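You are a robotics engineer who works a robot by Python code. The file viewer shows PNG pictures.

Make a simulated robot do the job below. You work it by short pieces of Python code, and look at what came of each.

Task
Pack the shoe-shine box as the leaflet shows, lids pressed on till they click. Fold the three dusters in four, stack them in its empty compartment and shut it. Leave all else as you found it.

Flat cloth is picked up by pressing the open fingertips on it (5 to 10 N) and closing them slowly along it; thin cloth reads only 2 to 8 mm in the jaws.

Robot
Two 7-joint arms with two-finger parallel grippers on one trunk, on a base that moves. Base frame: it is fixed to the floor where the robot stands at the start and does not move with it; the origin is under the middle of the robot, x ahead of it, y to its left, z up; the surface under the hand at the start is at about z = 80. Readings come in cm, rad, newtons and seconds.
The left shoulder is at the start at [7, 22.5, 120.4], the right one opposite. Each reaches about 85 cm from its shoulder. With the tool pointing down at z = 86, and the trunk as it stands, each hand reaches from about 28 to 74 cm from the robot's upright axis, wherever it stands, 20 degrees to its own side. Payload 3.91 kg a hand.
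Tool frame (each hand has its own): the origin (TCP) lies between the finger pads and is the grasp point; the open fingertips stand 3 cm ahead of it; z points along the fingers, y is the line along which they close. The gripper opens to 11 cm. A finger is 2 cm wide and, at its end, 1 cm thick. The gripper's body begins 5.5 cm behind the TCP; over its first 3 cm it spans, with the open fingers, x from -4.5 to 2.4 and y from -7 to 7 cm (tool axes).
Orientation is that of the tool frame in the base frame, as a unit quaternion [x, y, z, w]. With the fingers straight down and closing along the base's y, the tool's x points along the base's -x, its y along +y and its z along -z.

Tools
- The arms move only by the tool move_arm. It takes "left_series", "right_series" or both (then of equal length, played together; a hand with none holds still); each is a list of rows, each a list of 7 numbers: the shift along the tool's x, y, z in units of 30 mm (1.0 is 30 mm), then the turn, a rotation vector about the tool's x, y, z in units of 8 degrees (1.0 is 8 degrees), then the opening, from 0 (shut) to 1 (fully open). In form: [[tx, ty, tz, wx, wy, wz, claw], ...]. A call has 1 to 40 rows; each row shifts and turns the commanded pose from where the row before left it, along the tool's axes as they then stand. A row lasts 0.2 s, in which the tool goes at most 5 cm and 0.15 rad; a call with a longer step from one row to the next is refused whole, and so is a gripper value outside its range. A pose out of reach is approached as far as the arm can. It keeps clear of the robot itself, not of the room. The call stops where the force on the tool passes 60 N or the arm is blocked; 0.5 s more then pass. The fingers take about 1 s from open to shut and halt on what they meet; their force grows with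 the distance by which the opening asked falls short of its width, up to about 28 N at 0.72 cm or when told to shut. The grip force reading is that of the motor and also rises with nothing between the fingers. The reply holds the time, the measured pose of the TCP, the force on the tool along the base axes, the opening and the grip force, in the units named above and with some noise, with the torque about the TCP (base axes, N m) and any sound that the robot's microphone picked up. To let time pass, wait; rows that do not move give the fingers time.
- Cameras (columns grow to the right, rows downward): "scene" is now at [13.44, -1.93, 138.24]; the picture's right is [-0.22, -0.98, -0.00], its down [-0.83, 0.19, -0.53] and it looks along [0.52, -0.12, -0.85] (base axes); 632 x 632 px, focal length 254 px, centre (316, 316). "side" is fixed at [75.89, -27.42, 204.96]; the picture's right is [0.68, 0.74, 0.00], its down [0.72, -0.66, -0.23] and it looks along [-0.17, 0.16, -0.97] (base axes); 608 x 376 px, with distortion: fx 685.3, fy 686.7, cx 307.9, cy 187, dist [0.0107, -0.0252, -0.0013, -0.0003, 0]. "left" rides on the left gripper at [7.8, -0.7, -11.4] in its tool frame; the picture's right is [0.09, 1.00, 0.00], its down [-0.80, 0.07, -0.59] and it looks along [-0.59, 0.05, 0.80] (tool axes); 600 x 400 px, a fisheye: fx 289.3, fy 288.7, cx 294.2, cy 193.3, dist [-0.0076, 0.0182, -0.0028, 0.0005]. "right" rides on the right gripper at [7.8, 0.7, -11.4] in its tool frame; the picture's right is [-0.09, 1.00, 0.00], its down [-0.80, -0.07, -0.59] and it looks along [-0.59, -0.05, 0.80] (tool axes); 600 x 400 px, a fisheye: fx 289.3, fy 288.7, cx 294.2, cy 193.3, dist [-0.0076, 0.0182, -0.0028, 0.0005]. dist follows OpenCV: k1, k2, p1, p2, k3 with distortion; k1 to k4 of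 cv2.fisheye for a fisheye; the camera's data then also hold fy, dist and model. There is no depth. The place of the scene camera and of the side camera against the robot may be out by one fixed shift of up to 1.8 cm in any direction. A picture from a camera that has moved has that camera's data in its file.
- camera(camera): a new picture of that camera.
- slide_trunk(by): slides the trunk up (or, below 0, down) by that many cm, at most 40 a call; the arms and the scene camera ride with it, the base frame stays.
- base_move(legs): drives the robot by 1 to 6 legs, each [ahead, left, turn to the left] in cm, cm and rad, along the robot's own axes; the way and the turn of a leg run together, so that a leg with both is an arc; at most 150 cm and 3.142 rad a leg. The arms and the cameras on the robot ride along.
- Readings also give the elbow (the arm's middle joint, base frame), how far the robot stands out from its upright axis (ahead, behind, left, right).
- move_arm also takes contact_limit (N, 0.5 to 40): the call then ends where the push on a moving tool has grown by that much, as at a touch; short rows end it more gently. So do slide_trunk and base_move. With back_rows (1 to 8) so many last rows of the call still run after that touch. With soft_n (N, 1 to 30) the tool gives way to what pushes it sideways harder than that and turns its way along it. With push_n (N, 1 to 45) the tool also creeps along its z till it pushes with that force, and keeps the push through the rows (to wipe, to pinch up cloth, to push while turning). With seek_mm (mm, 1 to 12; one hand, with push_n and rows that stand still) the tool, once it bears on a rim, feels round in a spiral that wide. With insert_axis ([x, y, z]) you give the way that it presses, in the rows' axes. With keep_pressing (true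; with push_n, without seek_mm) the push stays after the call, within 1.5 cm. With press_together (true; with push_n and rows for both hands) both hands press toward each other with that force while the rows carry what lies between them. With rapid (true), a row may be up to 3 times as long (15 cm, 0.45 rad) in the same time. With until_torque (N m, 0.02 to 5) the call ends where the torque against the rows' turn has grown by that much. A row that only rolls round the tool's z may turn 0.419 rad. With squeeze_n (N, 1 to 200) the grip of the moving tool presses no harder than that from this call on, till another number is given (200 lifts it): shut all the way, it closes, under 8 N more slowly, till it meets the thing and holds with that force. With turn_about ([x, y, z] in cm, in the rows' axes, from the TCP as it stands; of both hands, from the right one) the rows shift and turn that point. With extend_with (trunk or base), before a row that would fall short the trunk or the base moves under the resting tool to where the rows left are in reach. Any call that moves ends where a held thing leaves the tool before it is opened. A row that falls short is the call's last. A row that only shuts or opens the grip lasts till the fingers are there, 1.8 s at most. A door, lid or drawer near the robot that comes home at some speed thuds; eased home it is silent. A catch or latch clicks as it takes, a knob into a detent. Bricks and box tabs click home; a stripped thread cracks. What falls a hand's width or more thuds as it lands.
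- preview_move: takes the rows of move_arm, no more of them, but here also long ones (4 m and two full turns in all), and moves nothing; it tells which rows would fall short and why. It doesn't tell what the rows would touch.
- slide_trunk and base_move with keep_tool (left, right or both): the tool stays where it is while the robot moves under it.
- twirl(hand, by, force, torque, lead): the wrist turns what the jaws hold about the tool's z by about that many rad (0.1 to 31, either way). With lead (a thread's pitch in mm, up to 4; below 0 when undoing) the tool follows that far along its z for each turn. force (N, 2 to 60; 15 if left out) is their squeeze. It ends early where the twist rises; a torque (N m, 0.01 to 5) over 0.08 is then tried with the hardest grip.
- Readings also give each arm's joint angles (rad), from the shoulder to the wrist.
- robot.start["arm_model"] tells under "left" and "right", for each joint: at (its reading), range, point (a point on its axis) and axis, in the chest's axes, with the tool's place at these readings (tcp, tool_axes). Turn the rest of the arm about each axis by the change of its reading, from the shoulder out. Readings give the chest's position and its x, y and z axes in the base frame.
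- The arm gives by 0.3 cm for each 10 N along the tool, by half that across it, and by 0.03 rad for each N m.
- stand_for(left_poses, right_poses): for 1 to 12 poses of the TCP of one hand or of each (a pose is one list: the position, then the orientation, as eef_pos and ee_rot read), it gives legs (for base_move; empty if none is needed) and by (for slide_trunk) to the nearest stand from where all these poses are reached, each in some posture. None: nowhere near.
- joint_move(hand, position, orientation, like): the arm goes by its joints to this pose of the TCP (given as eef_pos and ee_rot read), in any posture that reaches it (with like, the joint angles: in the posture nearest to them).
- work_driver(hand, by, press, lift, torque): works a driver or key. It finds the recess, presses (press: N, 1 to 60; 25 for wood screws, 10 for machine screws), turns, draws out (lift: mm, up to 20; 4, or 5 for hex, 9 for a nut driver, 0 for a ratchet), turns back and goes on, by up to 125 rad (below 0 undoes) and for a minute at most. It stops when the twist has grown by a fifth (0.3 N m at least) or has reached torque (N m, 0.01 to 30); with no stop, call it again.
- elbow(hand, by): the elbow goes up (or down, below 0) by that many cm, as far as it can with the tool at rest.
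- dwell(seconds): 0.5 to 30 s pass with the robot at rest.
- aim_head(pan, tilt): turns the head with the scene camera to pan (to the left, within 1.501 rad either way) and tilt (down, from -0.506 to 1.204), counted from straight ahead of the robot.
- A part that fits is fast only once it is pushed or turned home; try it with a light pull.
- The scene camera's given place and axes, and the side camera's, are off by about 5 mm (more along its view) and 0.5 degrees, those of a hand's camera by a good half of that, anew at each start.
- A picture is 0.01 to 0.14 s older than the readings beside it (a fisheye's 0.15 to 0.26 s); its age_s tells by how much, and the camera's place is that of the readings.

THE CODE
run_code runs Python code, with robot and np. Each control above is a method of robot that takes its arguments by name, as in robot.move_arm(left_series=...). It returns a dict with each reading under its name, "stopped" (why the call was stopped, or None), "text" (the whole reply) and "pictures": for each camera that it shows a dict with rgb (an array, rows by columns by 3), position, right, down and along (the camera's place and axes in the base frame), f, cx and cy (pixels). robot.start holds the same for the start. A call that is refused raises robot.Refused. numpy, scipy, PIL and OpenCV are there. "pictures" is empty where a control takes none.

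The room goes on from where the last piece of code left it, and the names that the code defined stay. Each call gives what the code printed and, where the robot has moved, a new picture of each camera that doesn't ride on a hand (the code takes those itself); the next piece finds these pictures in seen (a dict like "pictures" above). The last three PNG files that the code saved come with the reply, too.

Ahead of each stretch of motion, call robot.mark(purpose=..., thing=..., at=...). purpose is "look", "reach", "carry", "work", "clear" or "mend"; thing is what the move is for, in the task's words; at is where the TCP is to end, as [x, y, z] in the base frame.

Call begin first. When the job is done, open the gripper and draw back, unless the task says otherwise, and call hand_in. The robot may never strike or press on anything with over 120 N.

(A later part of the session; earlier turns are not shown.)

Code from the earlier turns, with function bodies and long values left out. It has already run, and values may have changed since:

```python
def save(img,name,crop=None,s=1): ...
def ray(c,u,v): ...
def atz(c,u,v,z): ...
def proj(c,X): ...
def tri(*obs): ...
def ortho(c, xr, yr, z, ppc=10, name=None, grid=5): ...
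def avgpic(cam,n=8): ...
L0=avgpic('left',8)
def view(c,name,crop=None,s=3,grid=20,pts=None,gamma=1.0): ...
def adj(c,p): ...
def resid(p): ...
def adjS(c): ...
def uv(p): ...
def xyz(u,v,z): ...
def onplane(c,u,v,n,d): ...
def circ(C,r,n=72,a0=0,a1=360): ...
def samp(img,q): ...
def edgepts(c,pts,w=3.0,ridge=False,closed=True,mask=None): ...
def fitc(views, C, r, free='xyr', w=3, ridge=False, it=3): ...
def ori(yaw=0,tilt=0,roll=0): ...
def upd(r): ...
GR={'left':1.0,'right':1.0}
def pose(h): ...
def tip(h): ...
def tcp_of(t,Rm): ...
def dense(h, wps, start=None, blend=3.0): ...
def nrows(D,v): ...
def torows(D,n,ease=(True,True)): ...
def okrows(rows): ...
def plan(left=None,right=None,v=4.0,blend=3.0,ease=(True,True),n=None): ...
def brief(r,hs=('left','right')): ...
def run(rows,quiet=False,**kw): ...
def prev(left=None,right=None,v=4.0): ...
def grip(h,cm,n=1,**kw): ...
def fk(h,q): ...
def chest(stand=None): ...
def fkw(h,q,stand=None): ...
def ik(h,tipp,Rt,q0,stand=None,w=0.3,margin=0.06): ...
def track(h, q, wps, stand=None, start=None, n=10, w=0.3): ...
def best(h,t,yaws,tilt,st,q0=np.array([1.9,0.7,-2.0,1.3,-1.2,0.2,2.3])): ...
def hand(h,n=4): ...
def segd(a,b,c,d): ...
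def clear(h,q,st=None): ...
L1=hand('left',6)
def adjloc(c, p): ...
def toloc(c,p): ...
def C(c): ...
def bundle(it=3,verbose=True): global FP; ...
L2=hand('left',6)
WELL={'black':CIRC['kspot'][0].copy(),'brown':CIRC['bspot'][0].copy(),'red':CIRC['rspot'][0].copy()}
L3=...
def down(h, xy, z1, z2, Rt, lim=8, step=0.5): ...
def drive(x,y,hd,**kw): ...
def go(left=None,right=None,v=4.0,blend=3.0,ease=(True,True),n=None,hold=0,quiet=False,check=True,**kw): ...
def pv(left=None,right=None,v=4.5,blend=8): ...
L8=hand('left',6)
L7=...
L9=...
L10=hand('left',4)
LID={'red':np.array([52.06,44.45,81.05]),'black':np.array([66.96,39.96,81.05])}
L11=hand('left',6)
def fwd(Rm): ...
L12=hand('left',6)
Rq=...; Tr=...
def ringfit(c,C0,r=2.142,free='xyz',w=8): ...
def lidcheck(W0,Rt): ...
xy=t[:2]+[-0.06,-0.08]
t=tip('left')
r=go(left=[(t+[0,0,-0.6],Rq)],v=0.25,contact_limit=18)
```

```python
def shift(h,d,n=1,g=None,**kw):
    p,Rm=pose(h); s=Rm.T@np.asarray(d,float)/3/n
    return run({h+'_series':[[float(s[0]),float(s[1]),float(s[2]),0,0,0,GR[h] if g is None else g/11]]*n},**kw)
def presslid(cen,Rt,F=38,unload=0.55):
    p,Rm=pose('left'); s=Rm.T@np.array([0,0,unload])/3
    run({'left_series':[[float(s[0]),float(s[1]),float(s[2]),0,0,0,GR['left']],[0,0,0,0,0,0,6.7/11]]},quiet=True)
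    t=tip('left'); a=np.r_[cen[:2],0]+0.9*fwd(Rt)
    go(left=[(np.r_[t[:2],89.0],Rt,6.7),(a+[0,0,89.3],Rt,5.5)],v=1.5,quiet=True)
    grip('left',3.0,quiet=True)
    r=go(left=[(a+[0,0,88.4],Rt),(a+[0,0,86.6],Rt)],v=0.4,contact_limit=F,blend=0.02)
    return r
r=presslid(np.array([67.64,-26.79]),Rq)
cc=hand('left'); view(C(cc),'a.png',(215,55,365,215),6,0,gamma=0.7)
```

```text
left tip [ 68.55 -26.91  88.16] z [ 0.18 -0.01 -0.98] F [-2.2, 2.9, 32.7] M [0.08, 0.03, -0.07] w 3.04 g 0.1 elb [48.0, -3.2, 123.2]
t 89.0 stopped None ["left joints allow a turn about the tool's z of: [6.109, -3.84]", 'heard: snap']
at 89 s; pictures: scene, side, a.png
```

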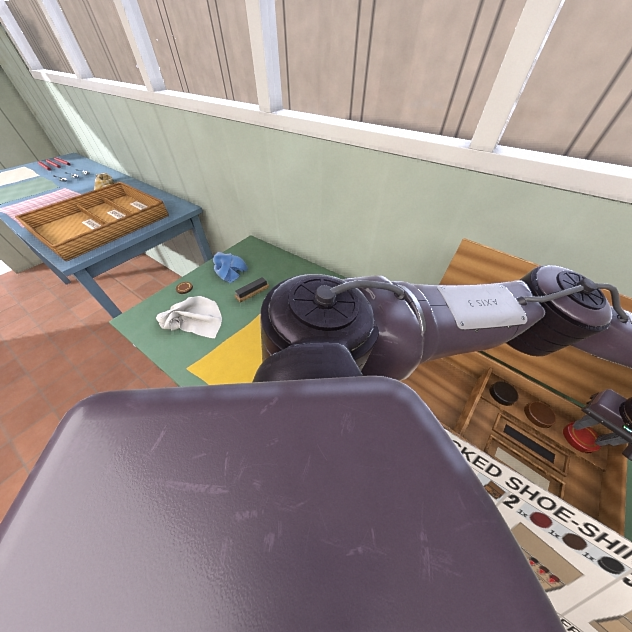

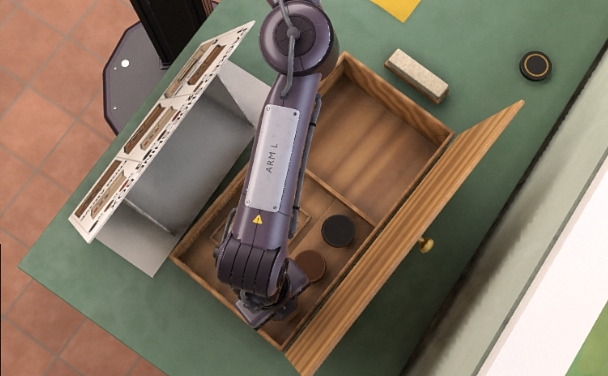

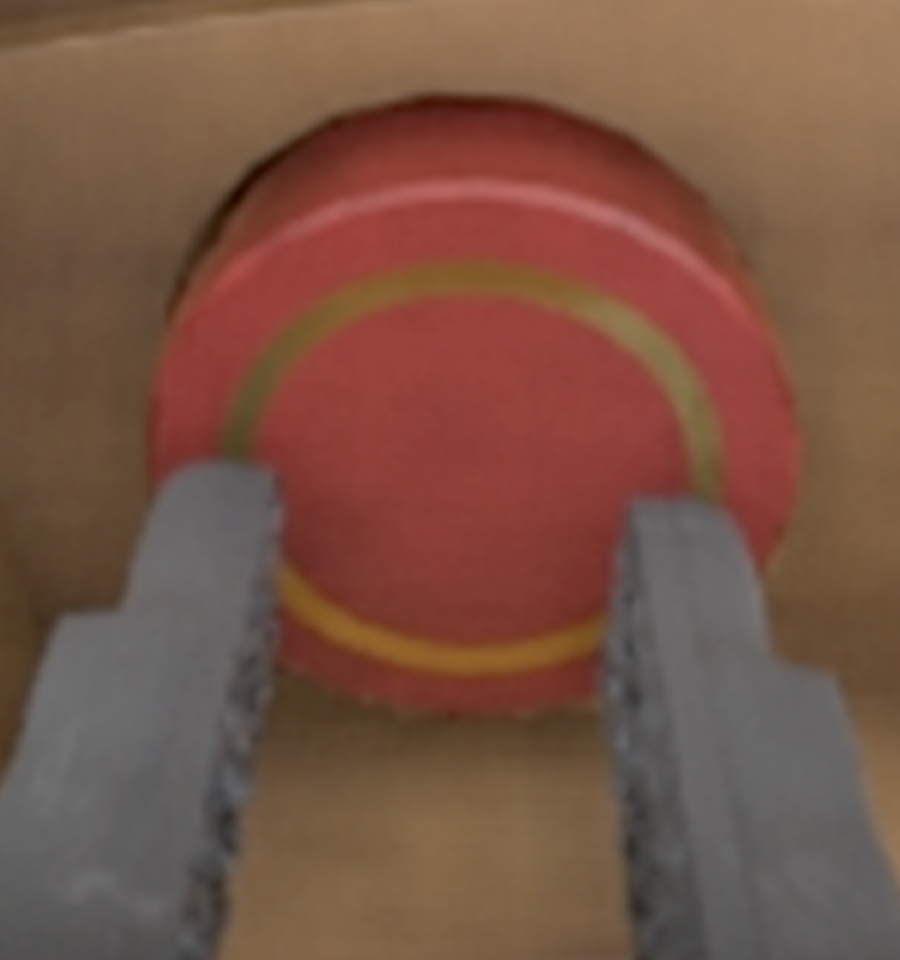

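```python
LAG={'left':np.zeros(3),'right':np.zeros(3)}
_dense=dense
def dense(h,wps,start=None,blend=3.0):
    p,Rm=pose(h); return _dense(h,wps,(p+LAG[h],Rm),blend)
_run=run
def run(rows,quiet=False,**kw):
    r=_run(rows,quiet,**kw)
    for k in rows: LAG[k[:-7]]=np.zeros(3)
    if quiet and 'heard' in r['text']: print([l for l in r['text'].split('\n') if 'heard' in l])
    return r
LAG['left']=np.array([0,0,-1.4])
robot.mark(purpose='reach',thing='black lid',at=list(LID['black']+[0,0,2]))
t=tip('left'); Rk=ori(25,10)
wl=[(t+[-0.8,0.5,5.5],Rq,4),(xyz(62,-10,93.5),ori(0,11),7.8),(xyz(63,10,92.5),ori(15,11),7.8),(LID['black']+[-2,-3,8.5],ori(24,10),7.8),(LID['black']+[-0.3,-0.2,4.5],Rk,7.8)]
r=go(left=wl,v=4.5,blend=5); print(r['left_joint angles'])
cc=hand('left',6); c=C(cc)
f=ringfit(c,LID['black'],w=10); print(f)
view(c,'a.png',None,2,0,pts=circ(f[0][:3],3.0,24))
```

```text
left tip [66.33 39.78 85.58] z [ 0.15  0.08 -0.99] F [-0.7, -1.0, -0.7] M [0.22, -0.08, -0.14] w 7.84 g 0.0 elb [35.9, 36.3, 127.1]
t 94.0 stopped None ["left joints allow a turn about the tool's z of: [5.236, -0.873]"]
[1.447, 1.773, -1.953, 1.23, -0.962, 0.087, 2.178]
(array([66.84, 39.8 , 80.93,  2.14,  0.  ,  0.  ]), 0.04)
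at 94 s; pictures: scene, side, a.png
```

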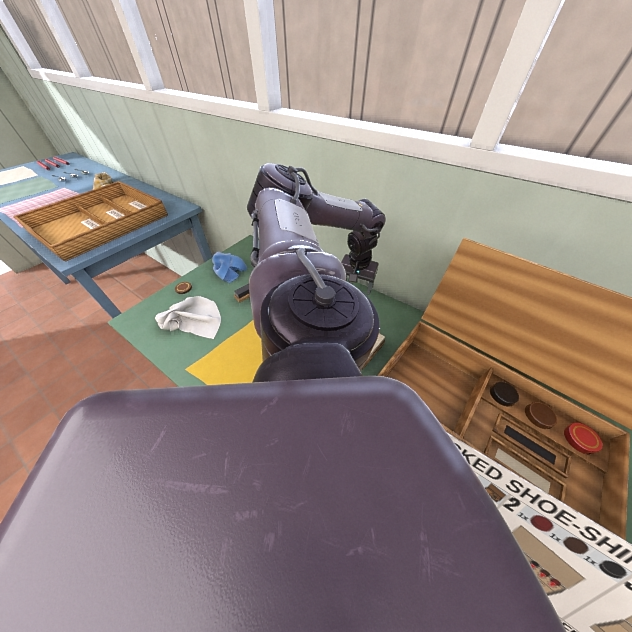

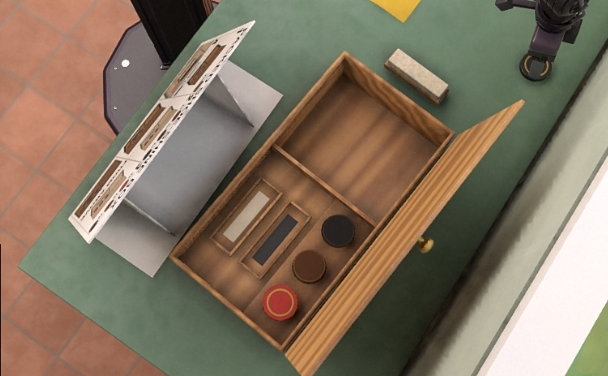

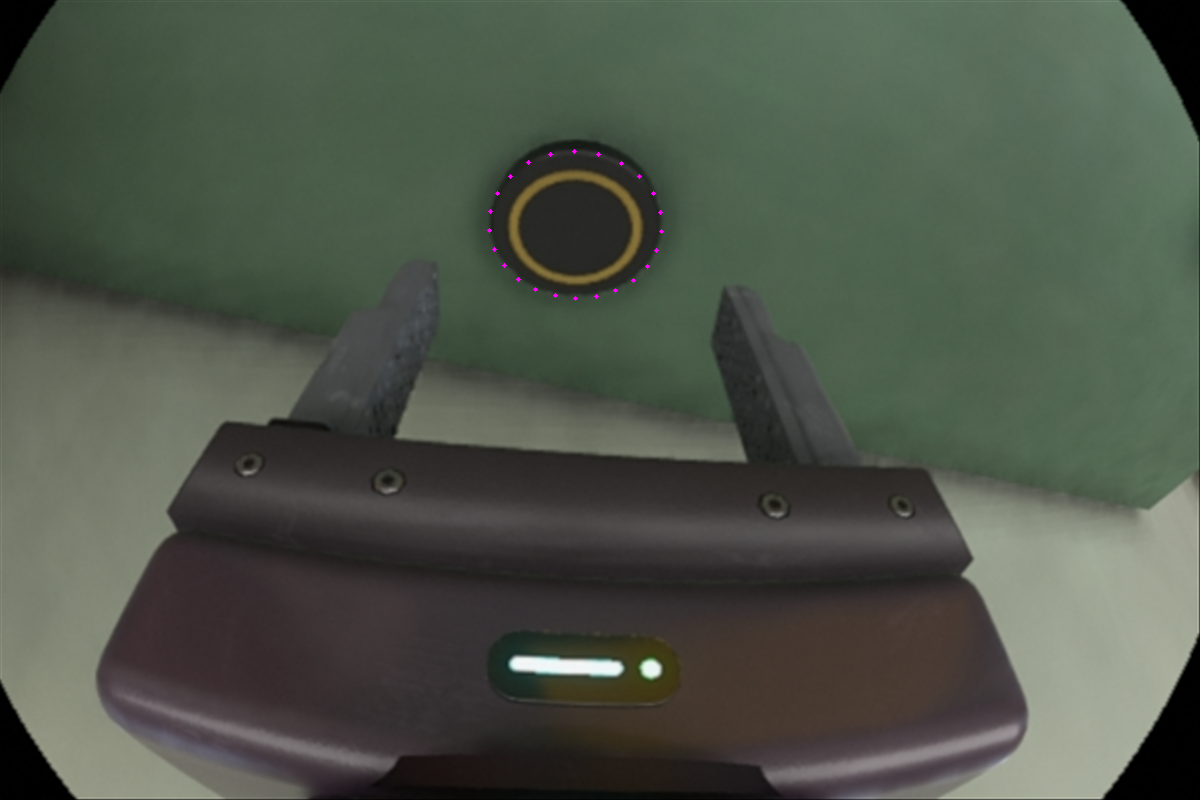

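```python
tl=np.r_[f[0][:2],80.15]+0.1*fwd(Rk)
r=go(left=[(tl+[0,0,2.5],Rk,7.4),(tl,Rk,7.4)],v=1.6,quiet=True)
r=grip('left',4.5,2)
if r['left_gripper_width']>5.5:
    robot.mark(purpose='carry',thing='black lid onto the black tin',at=[64.8,-11.1,90])
    Rq=ori(4,10); Tk=np.array([65.25,-11.1,87.7])
    wl=[(tl+[-2,-2,8],Rk),(xyz(63,14,93),ori(15,10)),(xyz(61.5,-10,93),ori(4,10)),(Tk+[-0.1,0,4.5],Rq),(Tk+[-0.03,0,0.9],Rq)]
    r=go(left=wl,v=4.0,blend=4); print(r['left_joint angles'])
    d=lidcheck(Tk,Rq)
    for cc in (L8,L9,L10):
        cq=C(cc); a=fitc([(cq,-40,100)],Tk,2.743,'xy',3); b=fitc([(cq,140,260)],np.r_[Tk[:2],86.05],2.96,'xy',3); print(a,b,a[0][:2]-b[0][:2])
```

```text
left tip [66.87 39.86 80.18] z [ 0.16  0.07 -0.98] F [-1.2, -1.2, 1.5] M [0.15, -0.14, -0.05] w 5.87 g 28.2 elb [39.0, 34.4, 126.3]
t 96.2 stopped None ["left joints allow a turn about the tool's z of: [5.236, -0.698]"]
left tip [ 65.24 -11.03  88.71] z [ 0.18  0.01 -0.98] F [-0.6, -2.0, -0.5] M [0.47, -0.11, 0.02] w 5.87 g 28.0 elb [50.8, 15.3, 124.7]
t 100.9 stopped None ["left joints allow a turn about the tool's z of: [6.109, -0.175]"]
[1.45, 0.888, -1.702, 1.48, -1.285, -0.229, 2.875]
tip [ 65.24 -11.03  88.71] lid (array([ 65.3 , -11.04,  89.51,   2.14,   0.  ,   0.  ]), 0.11) well (array([ 65.27, -10.89,  86.05,   2.96]), 0.23, 72) well-lid [-0.03  0.15]
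(array([ 65.29, -11.28,  87.7 ,   2.74]), 0.27, 62) (array([ 65.3 , -11.08,  86.05,   2.96]), 0.19, 72) [-0.  -0.2]
(array([ 65.31, -10.96,  87.7 ,   2.74]), 0.2, 72) (array([ 65.31, -10.84,  86.05,   2.96]), 0.18, 72) [ 0.   -0.12]
(array([ 65.25, -11.27,  87.7 ,   2.74]), 0.32, 57) (array([ 65.23, -11.08,  86.05,   2.96]), 0.29, 72) [ 0.02 -0.19]
at 101 s; pictures: scene, side, a.png
```

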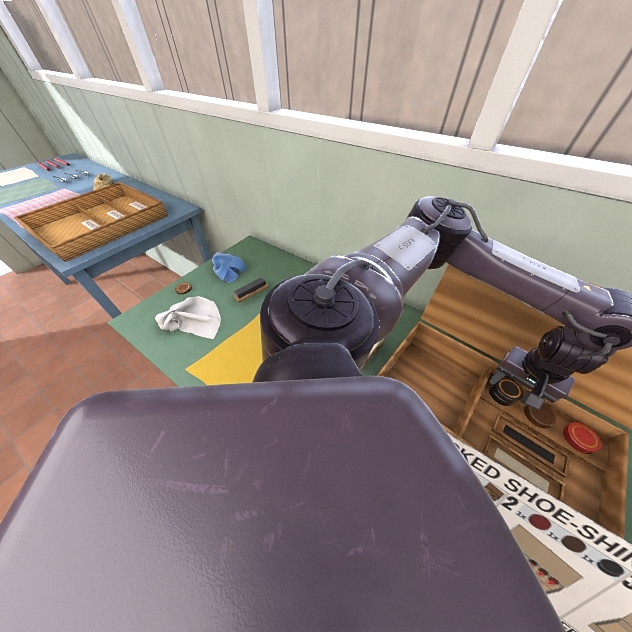

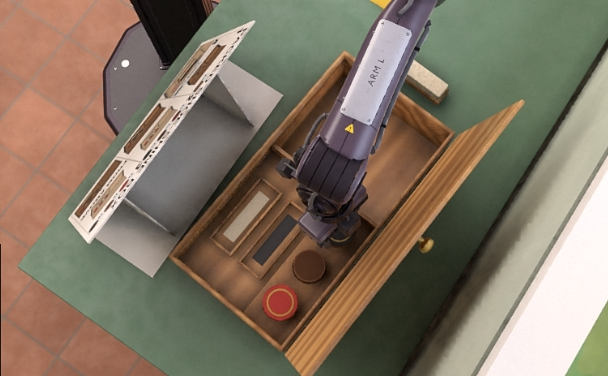

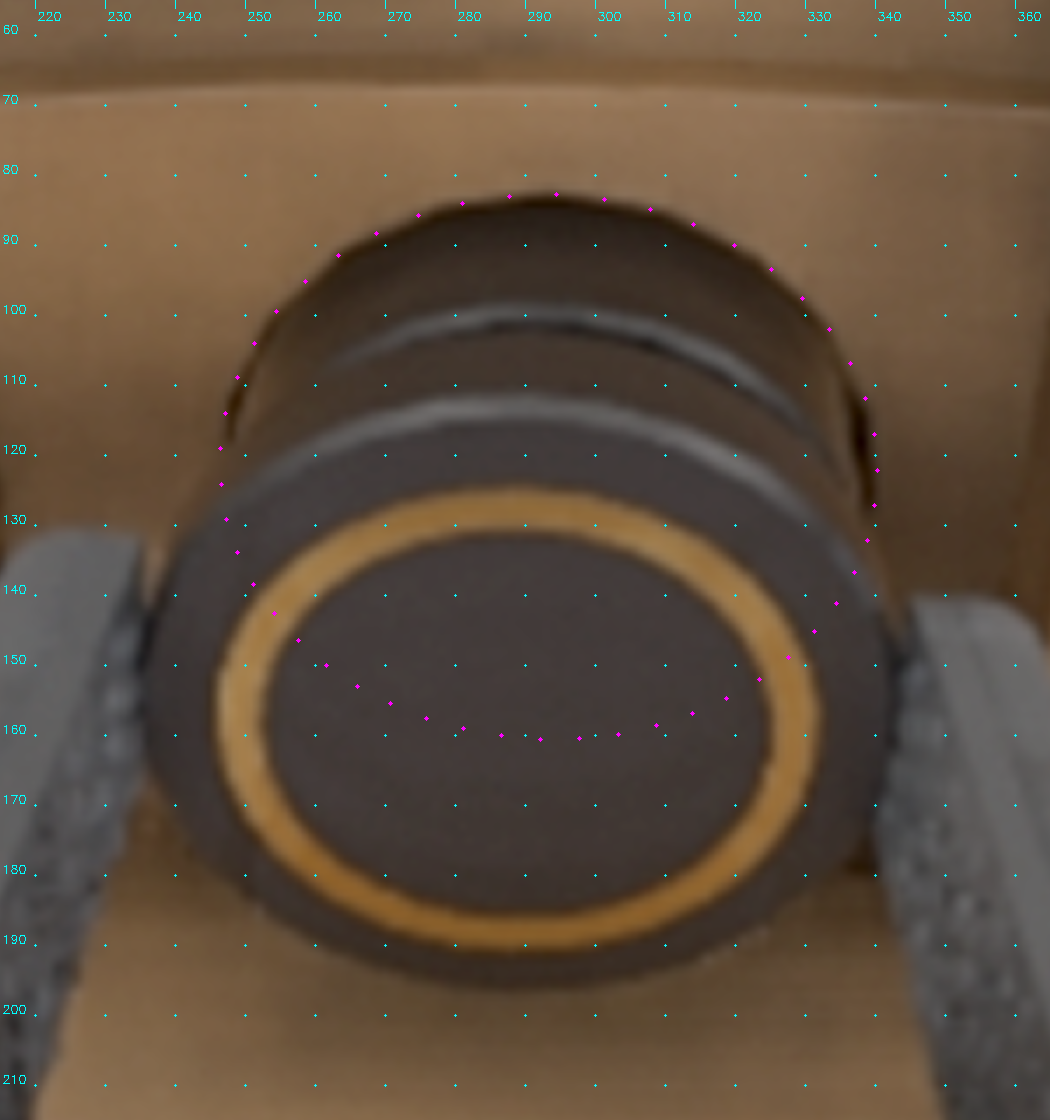

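```python
t=tip('left'); xy=t[:2]+[-0.03,0.0]
r=go(left=[(np.r_[xy,86.85],Rq)],v=0.4,blend=0.02,contact_limit=12)
d=lidcheck(Tk,Rq)
```

```text
left tip [ 65.26 -11.08  87.27] z [ 0.17  0.01 -0.98] F [1.9, 1.3, 8.7] M [0.16, -0.08, -0.09] w 5.87 g 28.2 elb [50.8, 14.8, 124.0]
t 102.3 stopped None ["left joints allow a turn about the tool's z of: [6.109, -0.175]"]
tip [ 65.26 -11.08  87.27] lid (array([ 65.32, -11.1 ,  88.05,   2.14,   0.  ,   0.  ]), 0.06) well (array([ 65.2 , -11.02,  86.05,   2.96]), 0.19, 72) well-lid [-0.12  0.08]
at 102 s; pictures: scene, side, a.png
```

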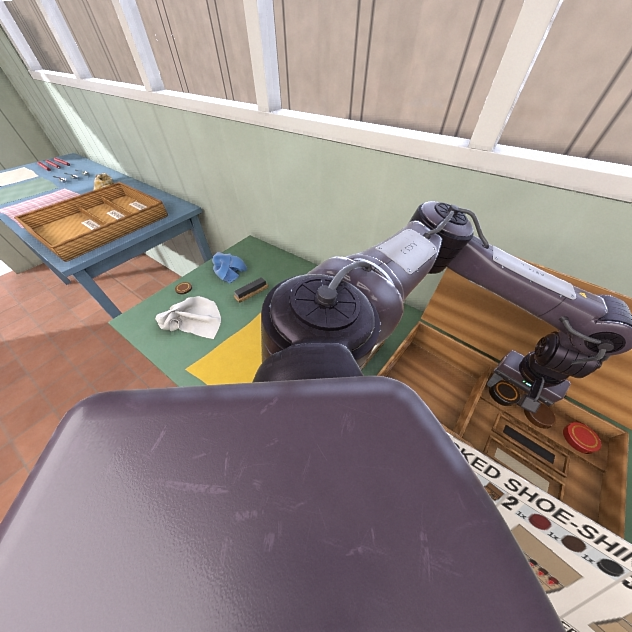

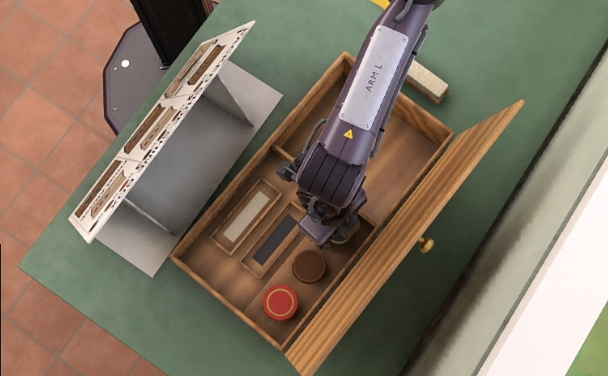

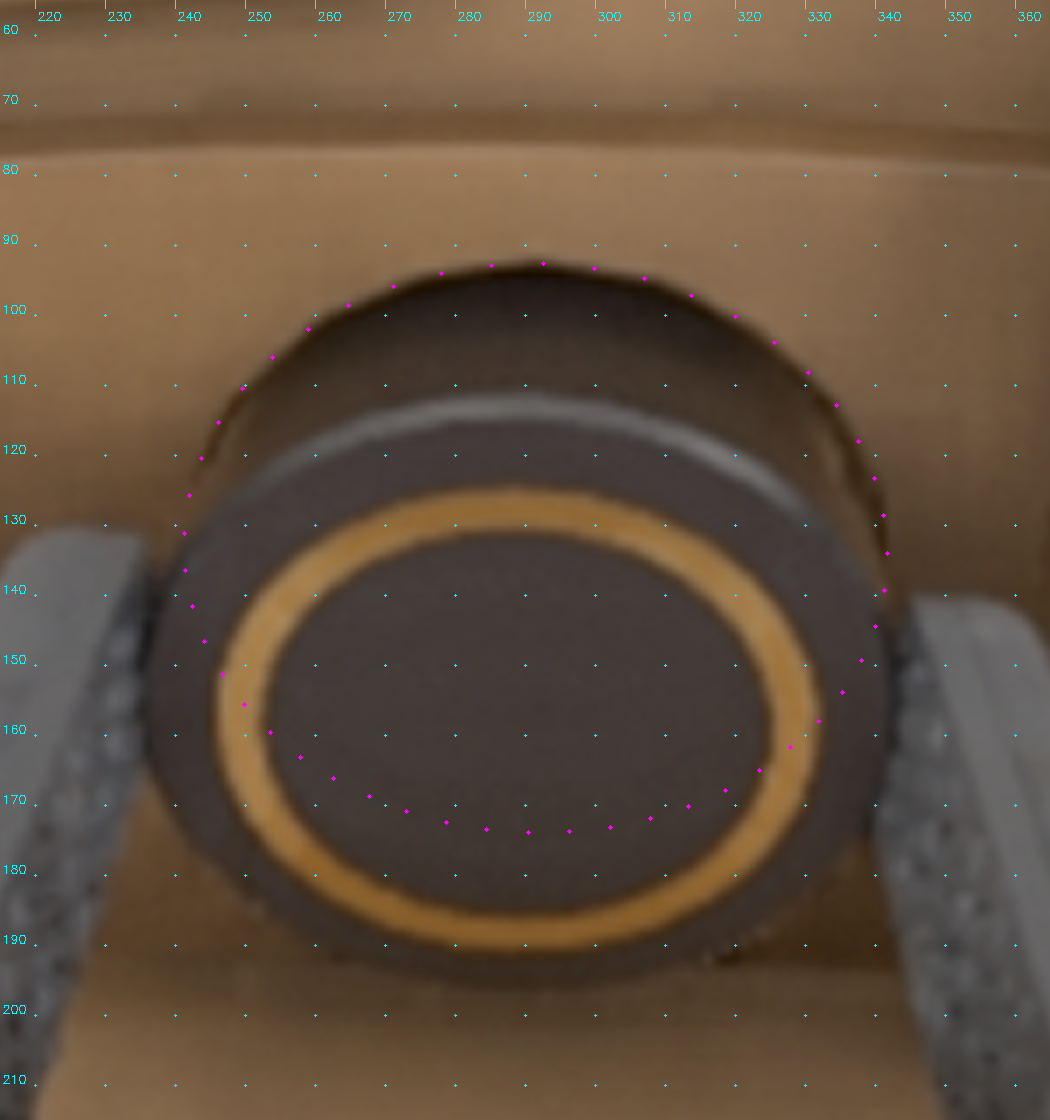

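```python
def presslid(cen,Rt,F=38,unload=0.35,w=6.4):
    p,Rm=pose('left'); s=Rm.T@np.array([0,0,unload])/3
    run({'left_series':[[float(s[0]),float(s[1]),float(s[2]),0,0,0,GR['left']],[0,0,0,0,0,0,w/11]]},quiet=True)
    t=tip('left'); a=np.r_[cen[:2],0]+0.9*fwd(Rt)
    go(left=[(np.r_[t[:2],88.9],Rt,w),(a+[0,0,89.2],Rt,5.5)],v=1.5,quiet=True)
    grip('left',3.0,quiet=True)
    r=go(left=[(a+[0,0,88.4],Rt),(a+[0,0,86.6],Rt)],v=0.4,contact_limit=F,blend=0.02)
    return r
robot.mark(purpose='work',thing='press the black lid home',at=[65.7,-11.0,91])
r=presslid(np.array([65.3,-11.1]),Rq)
cc=hand('left'); view(C(cc),'a.png',(215,55,365,215),5,0,gamma=0.7)
```

```text
['heard: snap']
left tip [ 66.2  -11.06  88.26] z [ 0.18  0.01 -0.98] F [-3.9, 4.4, 34.2] M [0.44, -0.05, -0.13] w 2.98 g 0.3 elb [50.8, 14.4, 124.1]
t 107.2 stopped None ["left joints allow a turn about the tool's z of: [6.109, -0.175]"]
at 107 s; pictures: scene, side, a.png
```

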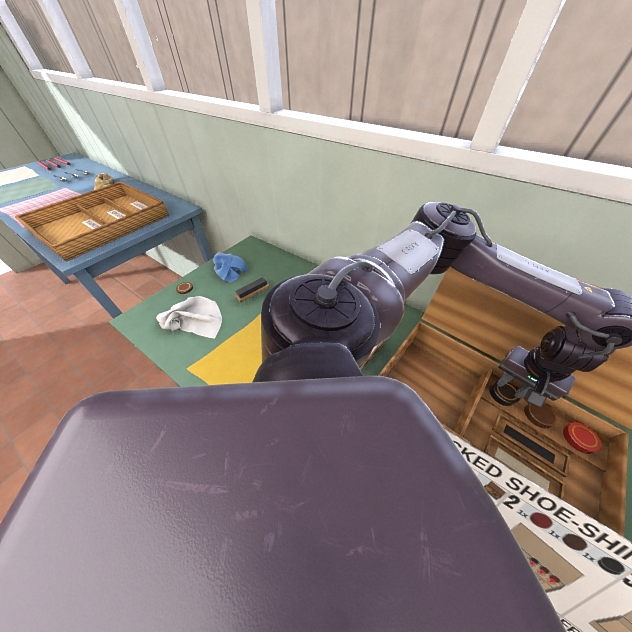

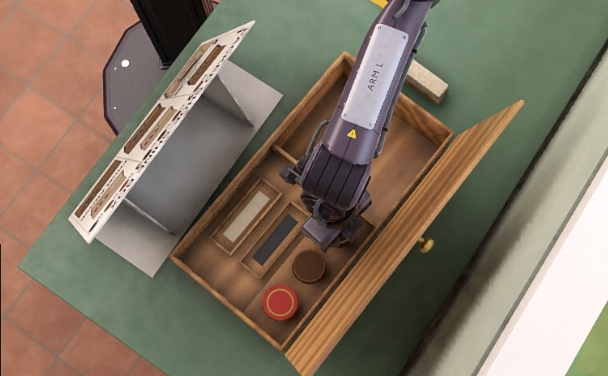

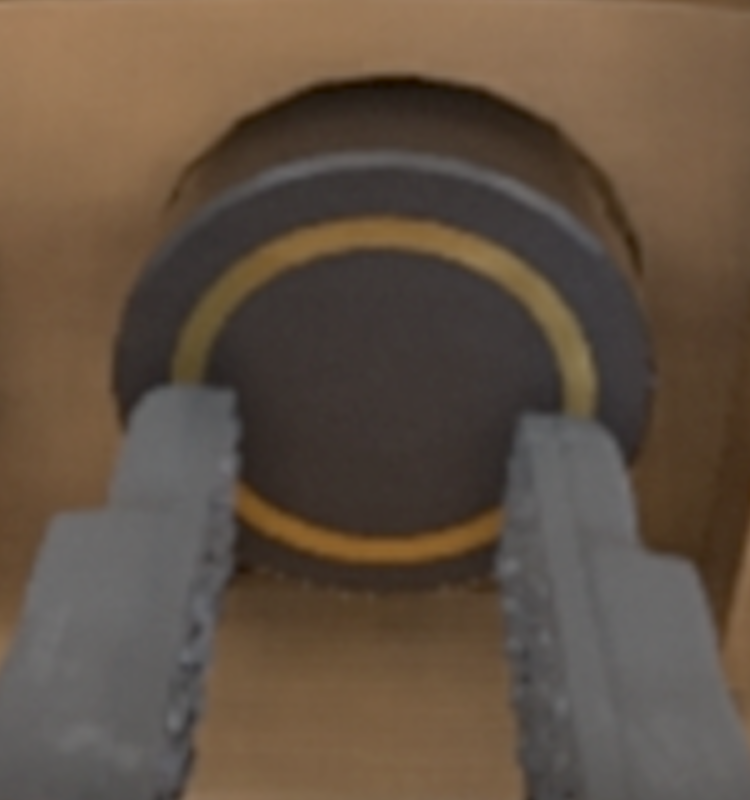

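```python
LAG['left']=np.array([0,0,-1.5])
robot.mark(purpose='clear',thing='black lid',at=[64.5,-11.5,95.5])
t=tip('left')
r=go(left=[(t+[-0.6,-0.3,4.2],Rq,6.6)],v=2.5)
cc=hand('left',10); c=C(cc); L14=cc
fk_=ringfit(c,[65.3,-11.1,87.95]); fr_=ringfit(c,[67.6,-26.8,87.95])
print(fk_,ringfit(c,[65.3,-11.1,87.95],free='xyzab')); print(fr_,ringfit(c,[67.6,-26.8,87.95],free='xyzab'))
print('well',fitc([(c,120,240)],np.array([65.25,-11.05,86.05]),2.96,'xy',3),fitc([(c,110,250)],np.array([65.25,-11.05,86.05]),2.96,'xyz',3))
view(c,'a.png',(0,20,400,220),4,0,gamma=0.7)
```

```text
left tip [ 65.59 -11.35  92.25] z [ 0.17  0.02 -0.99] F [-0.5, 0.1, 2.4] M [0.2, 0.14, -0.1] w 6.6 g 0.1 elb [50.9, 15.1, 126.0]
t 108.6 stopped None ["left joints allow a turn about the tool's z of: [6.109, -0.175]"]
(array([ 65.28, -11.14,  88.04,   2.14,   0.  ,   0.  ]), 0.03) (array([ 65.28, -11.13,  88.02,   2.14,  -0.05,  -0.17]), 0.03)
(array([ 67.58, -26.73,  87.87,   2.14,   0.  ,   0.  ]), 0.04) (array([ 67.6 , -26.75,  87.84,   2.14,  -0.07,  -0.27]), 0.02)
well (array([ 65.18, -11.  ,  86.05,   2.96]), 0.18, 72) (array([ 65.13, -11.02,  86.23,   2.96]), 0.2, 72)
at 109 s; pictures: scene, side, a.png
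```

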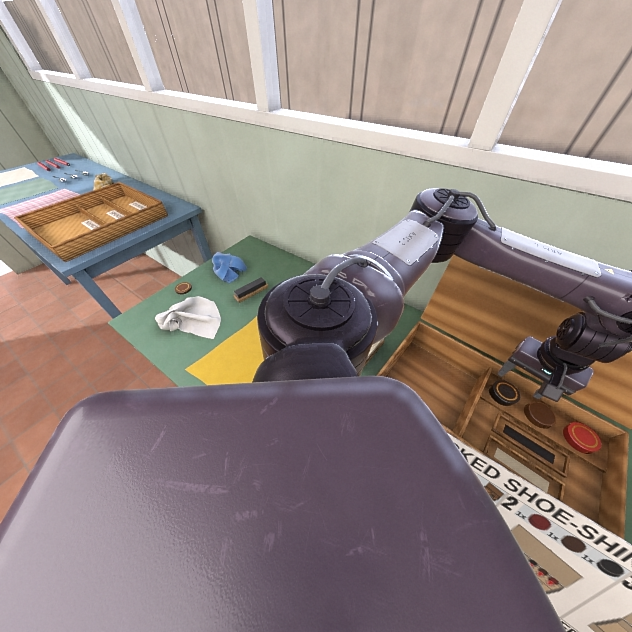

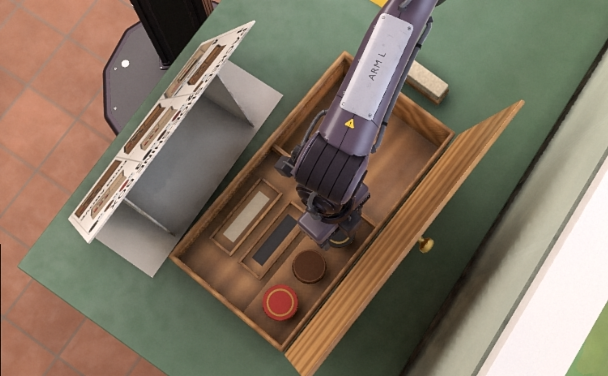

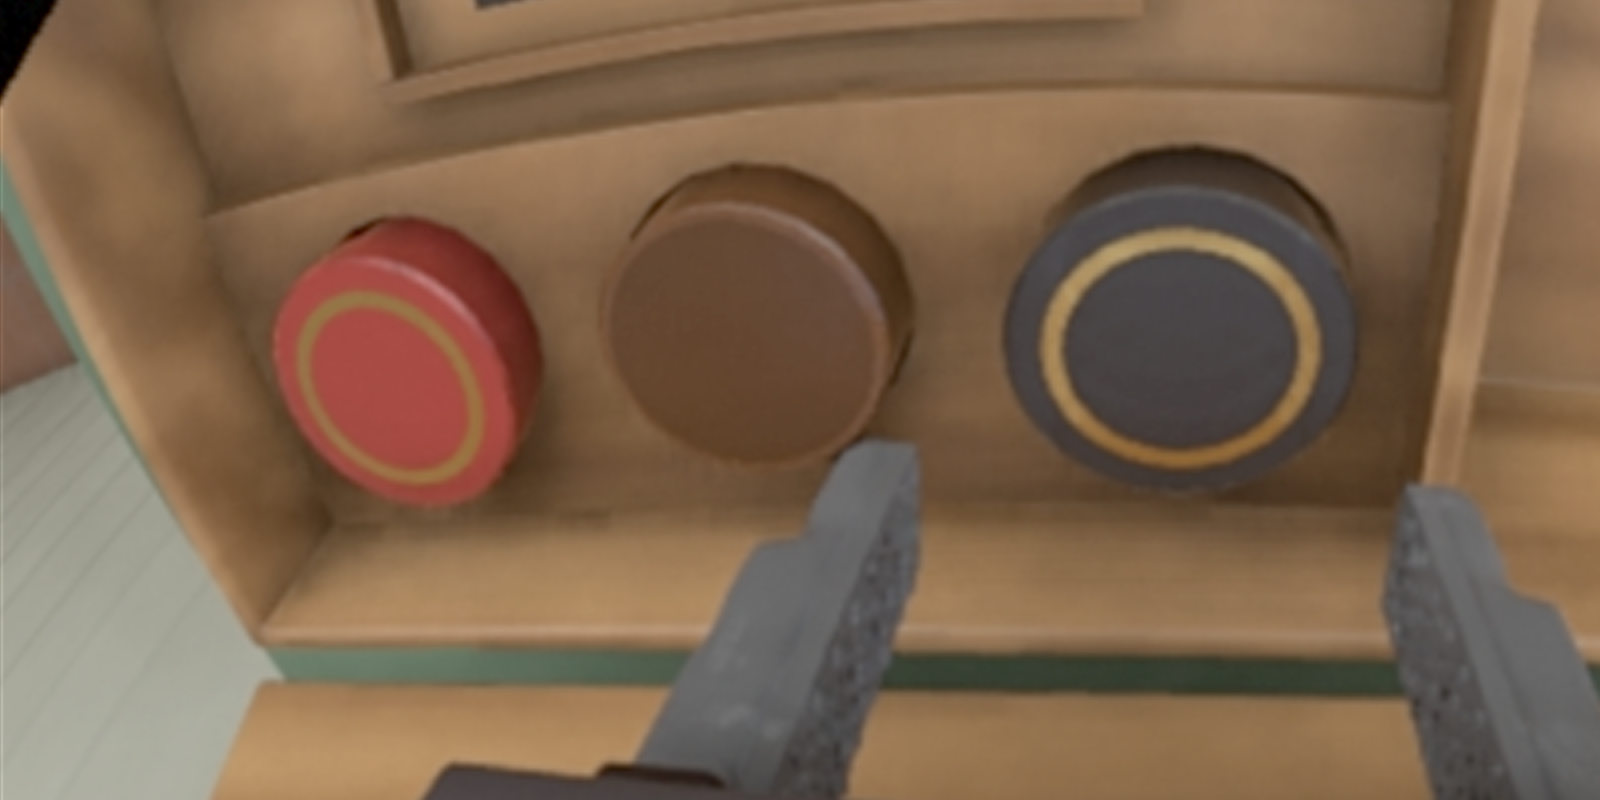

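```python
for nm,cc in (('L0',L0),('L1',L1),('L2',L2),('L3',L3),('L7',L7),('L11',L11),('L12',L12)):
    for k in ('red','black'):
        q=proj(C(cc),LID[k])
        if 25<q[0]<575 and 18<q[1]<200:
            try: print(nm,k,q,ringfit(C(cc),LID[k],w=5))
            except Exception as e: print(nm,k,'fail')
c=C(L14)
for n,a0,a1 in (('red',100,215),('brown',105,235),('black',120,240)):
    print(n,fitc([(c,a0,a1)],np.r_[WELL[n][:2],86.05],2.96,'xy',3))
Dn=avgpic('side',10); Dn['h']='side'; Sn=avgpic('scene',10); Sn['h']='scene'
view(Sn,'a.png',(475,370,615,465),10,0,gamma=0.7)
```

```text
L0 red [515.21 137.96] (array([52.13, 44.55, 80.92,  2.14,  0.  ,  0.  ]), 0.09)
L1 red [540.98  24.1 ] (array([52.08, 44.57, 80.92,  2.14,  0.  ,  0.  ]), 0.05)
L1 black [436.69 140.9 ] (array([66.98, 39.99, 80.97,  2.14,  0.  ,  0.  ]), 0.03)
L2 black [494.97 171.96] (array([66.93, 39.97, 80.98,  2.14,  0.  ,  0.  ]), 0.04)
L3 red [483.14 122.09] (array([52.16, 44.39, 80.98,  2.14,  0.  ,  0.  ]), 0.03)
L3 black [393.33 189.71] (array([67.2 , 39.94, 80.85,  2.14,  0.  ,  0.  ]), 0.14)
L11 red [290.19 112.03] (array([51.94, 44.43, 80.94,  2.14,  0.  ,  0.  ]), 0.03)
L11 black [157.39 192.98] (array([66.92, 39.86, 80.88,  2.14,  0.  ,  0.  ]), 0.2)
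L12 red [287.69 162.87] (array([52.01, 44.47, 80.91,  2.14,  0.  ,  0.  ]), 0.04)
red (array([ 67.48, -26.83,  86.05,   2.96]), 0.2, 72)
brown (array([ 66.33, -18.92,  86.05,   2.96]), 0.12, 72)
black (array([ 65.18, -11.  ,  86.05,   2.96]), 0.15, 72)
at 109 s; pictures: a.png
```

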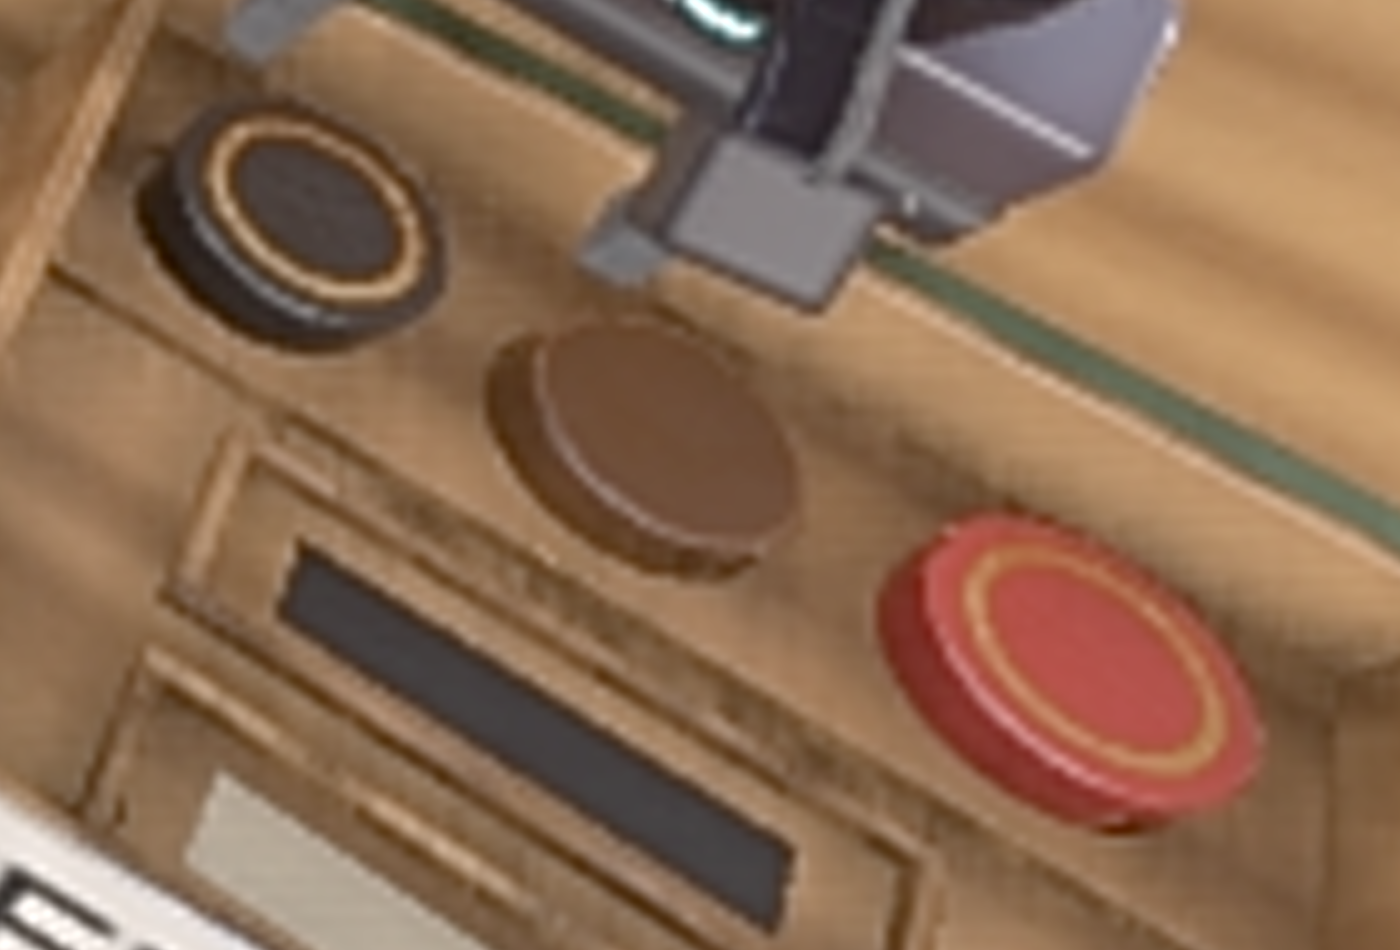

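```python
robot.mark(purpose='work',thing='check the black lid with a light pull',at=[64.8,-11.1,90.2])
a=np.array([65.3,-11.13,87.15])
r=go(left=[(a+[0,0,2],Rq,6.45),(a,Rq,6.45)],v=1.5,quiet=True)
print(tip('left'),r['left_wrist_force'])
r=grip('left',4.5,2)
ca=hand('left',8)
r=shift('left',[0,0,1.1],3)
cb=hand('left',8)
print(ringfit(C(ca),[65.3,-11.1,88]),ringfit(C(cb),[65.3,-11.1,89.1]))
view(C(ca),'a.png',(215,55,365,215),6,0,gamma=0.5); view(C(cb),'b.png',(215,55,365,215),6,0,gamma=0.5)
```

```text
[ 65.33 -11.11  87.18] [-1.5, 0.3, 0.8]
left tip [ 65.3  -11.13  87.14] z [ 0.17  0.01 -0.98] F [-0.9, 0.7, 1.2] M [0.04, -0.15, 0.0] w 5.87 g 27.7 elb [50.8, 14.8, 123.9]
t 111.1 stopped None ["left joints allow a turn about the tool's z of: [6.109, -0.175]"]
left tip [ 65.23 -11.08  88.24] z [ 0.17  0.01 -0.98] F [0.4, -1.9, -1.1] M [0.54, 0.11, -0.01] w 5.87 g 28.1 elb [50.8, 15.1, 124.2]
t 112.0 stopped None ["left joints allow a turn about the tool's z of: [6.109, -0.175]"]
(array([ 65.3 , -11.15,  88.07,   2.14,   0.  ,   0.  ]), 0.05) (array([ 65.22, -11.1 ,  89.16,   2.14,   0.  ,   0.  ]), 0.05)
at 112 s; pictures: scene, side, a.png, b.png
```

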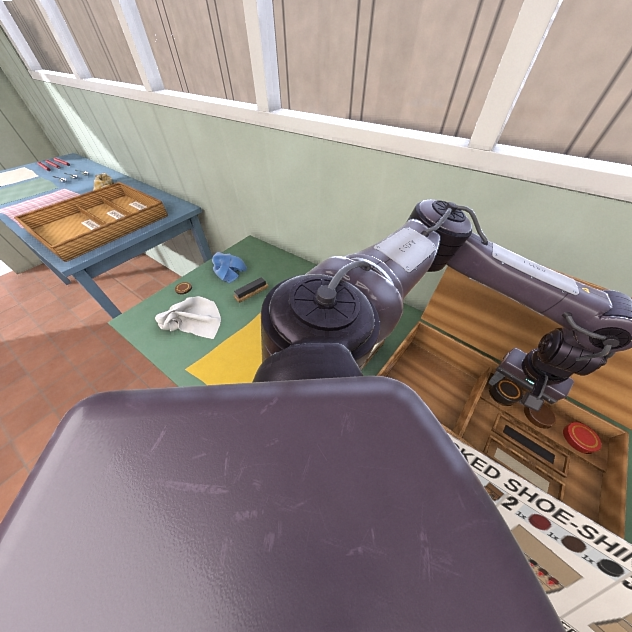

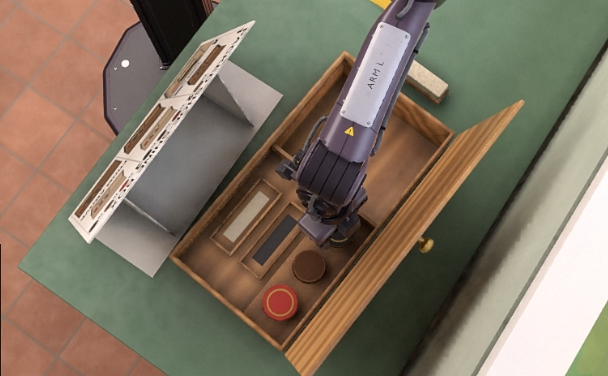

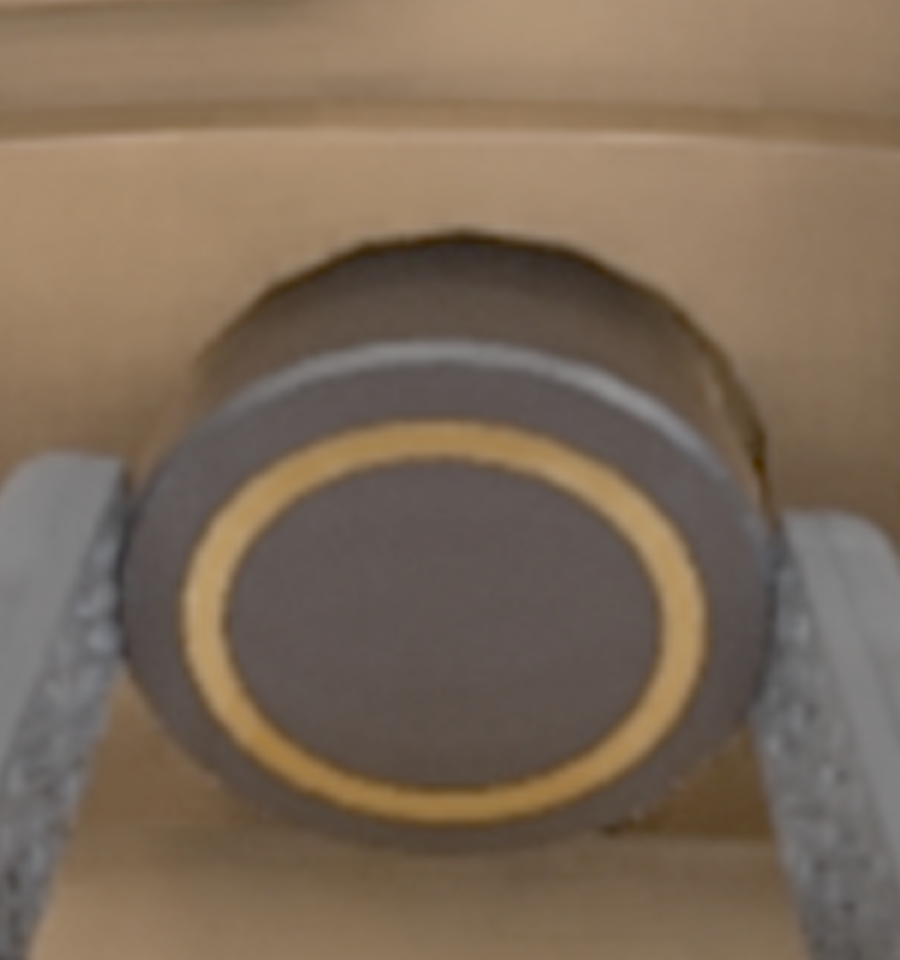

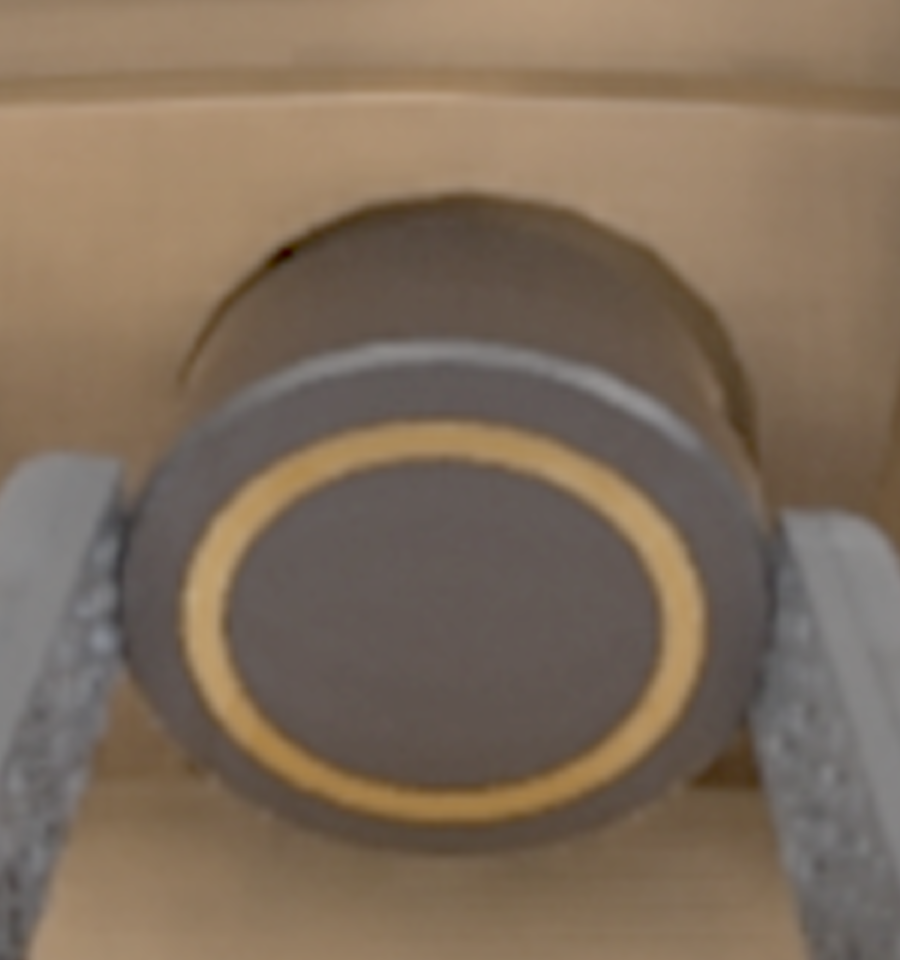

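```python
t=tip('left')
r=go(left=[(np.array([65.23,-11.02,88.1]),Rq),(np.array([65.23,-11.02,86.95]),Rq)],v=0.4,blend=0.02,contact_limit=10)
d=lidcheck(Tk,Rq)
```

```text
left tip [ 65.32 -11.07  87.13] z [ 0.17  0.01 -0.98] F [-0.4, -0.2, 3.8] M [0.18, 0.01, -0.05] w 5.87 g 27.9 elb [50.7, 14.9, 123.8]
t 113.0 stopped None ["left joints allow a turn about the tool's z of: [6.109, -0.175]"]
tip [ 65.32 -11.07  87.13] lid (array([ 65.32, -11.09,  88.07,   2.14,   0.  ,   0.  ]), 0.05) well (array([ 65.23, -11.02,  86.05,   2.96]), 0.19, 72) well-lid [-0.09  0.07]
at 113 s; pictures: scene, side, a.png
```

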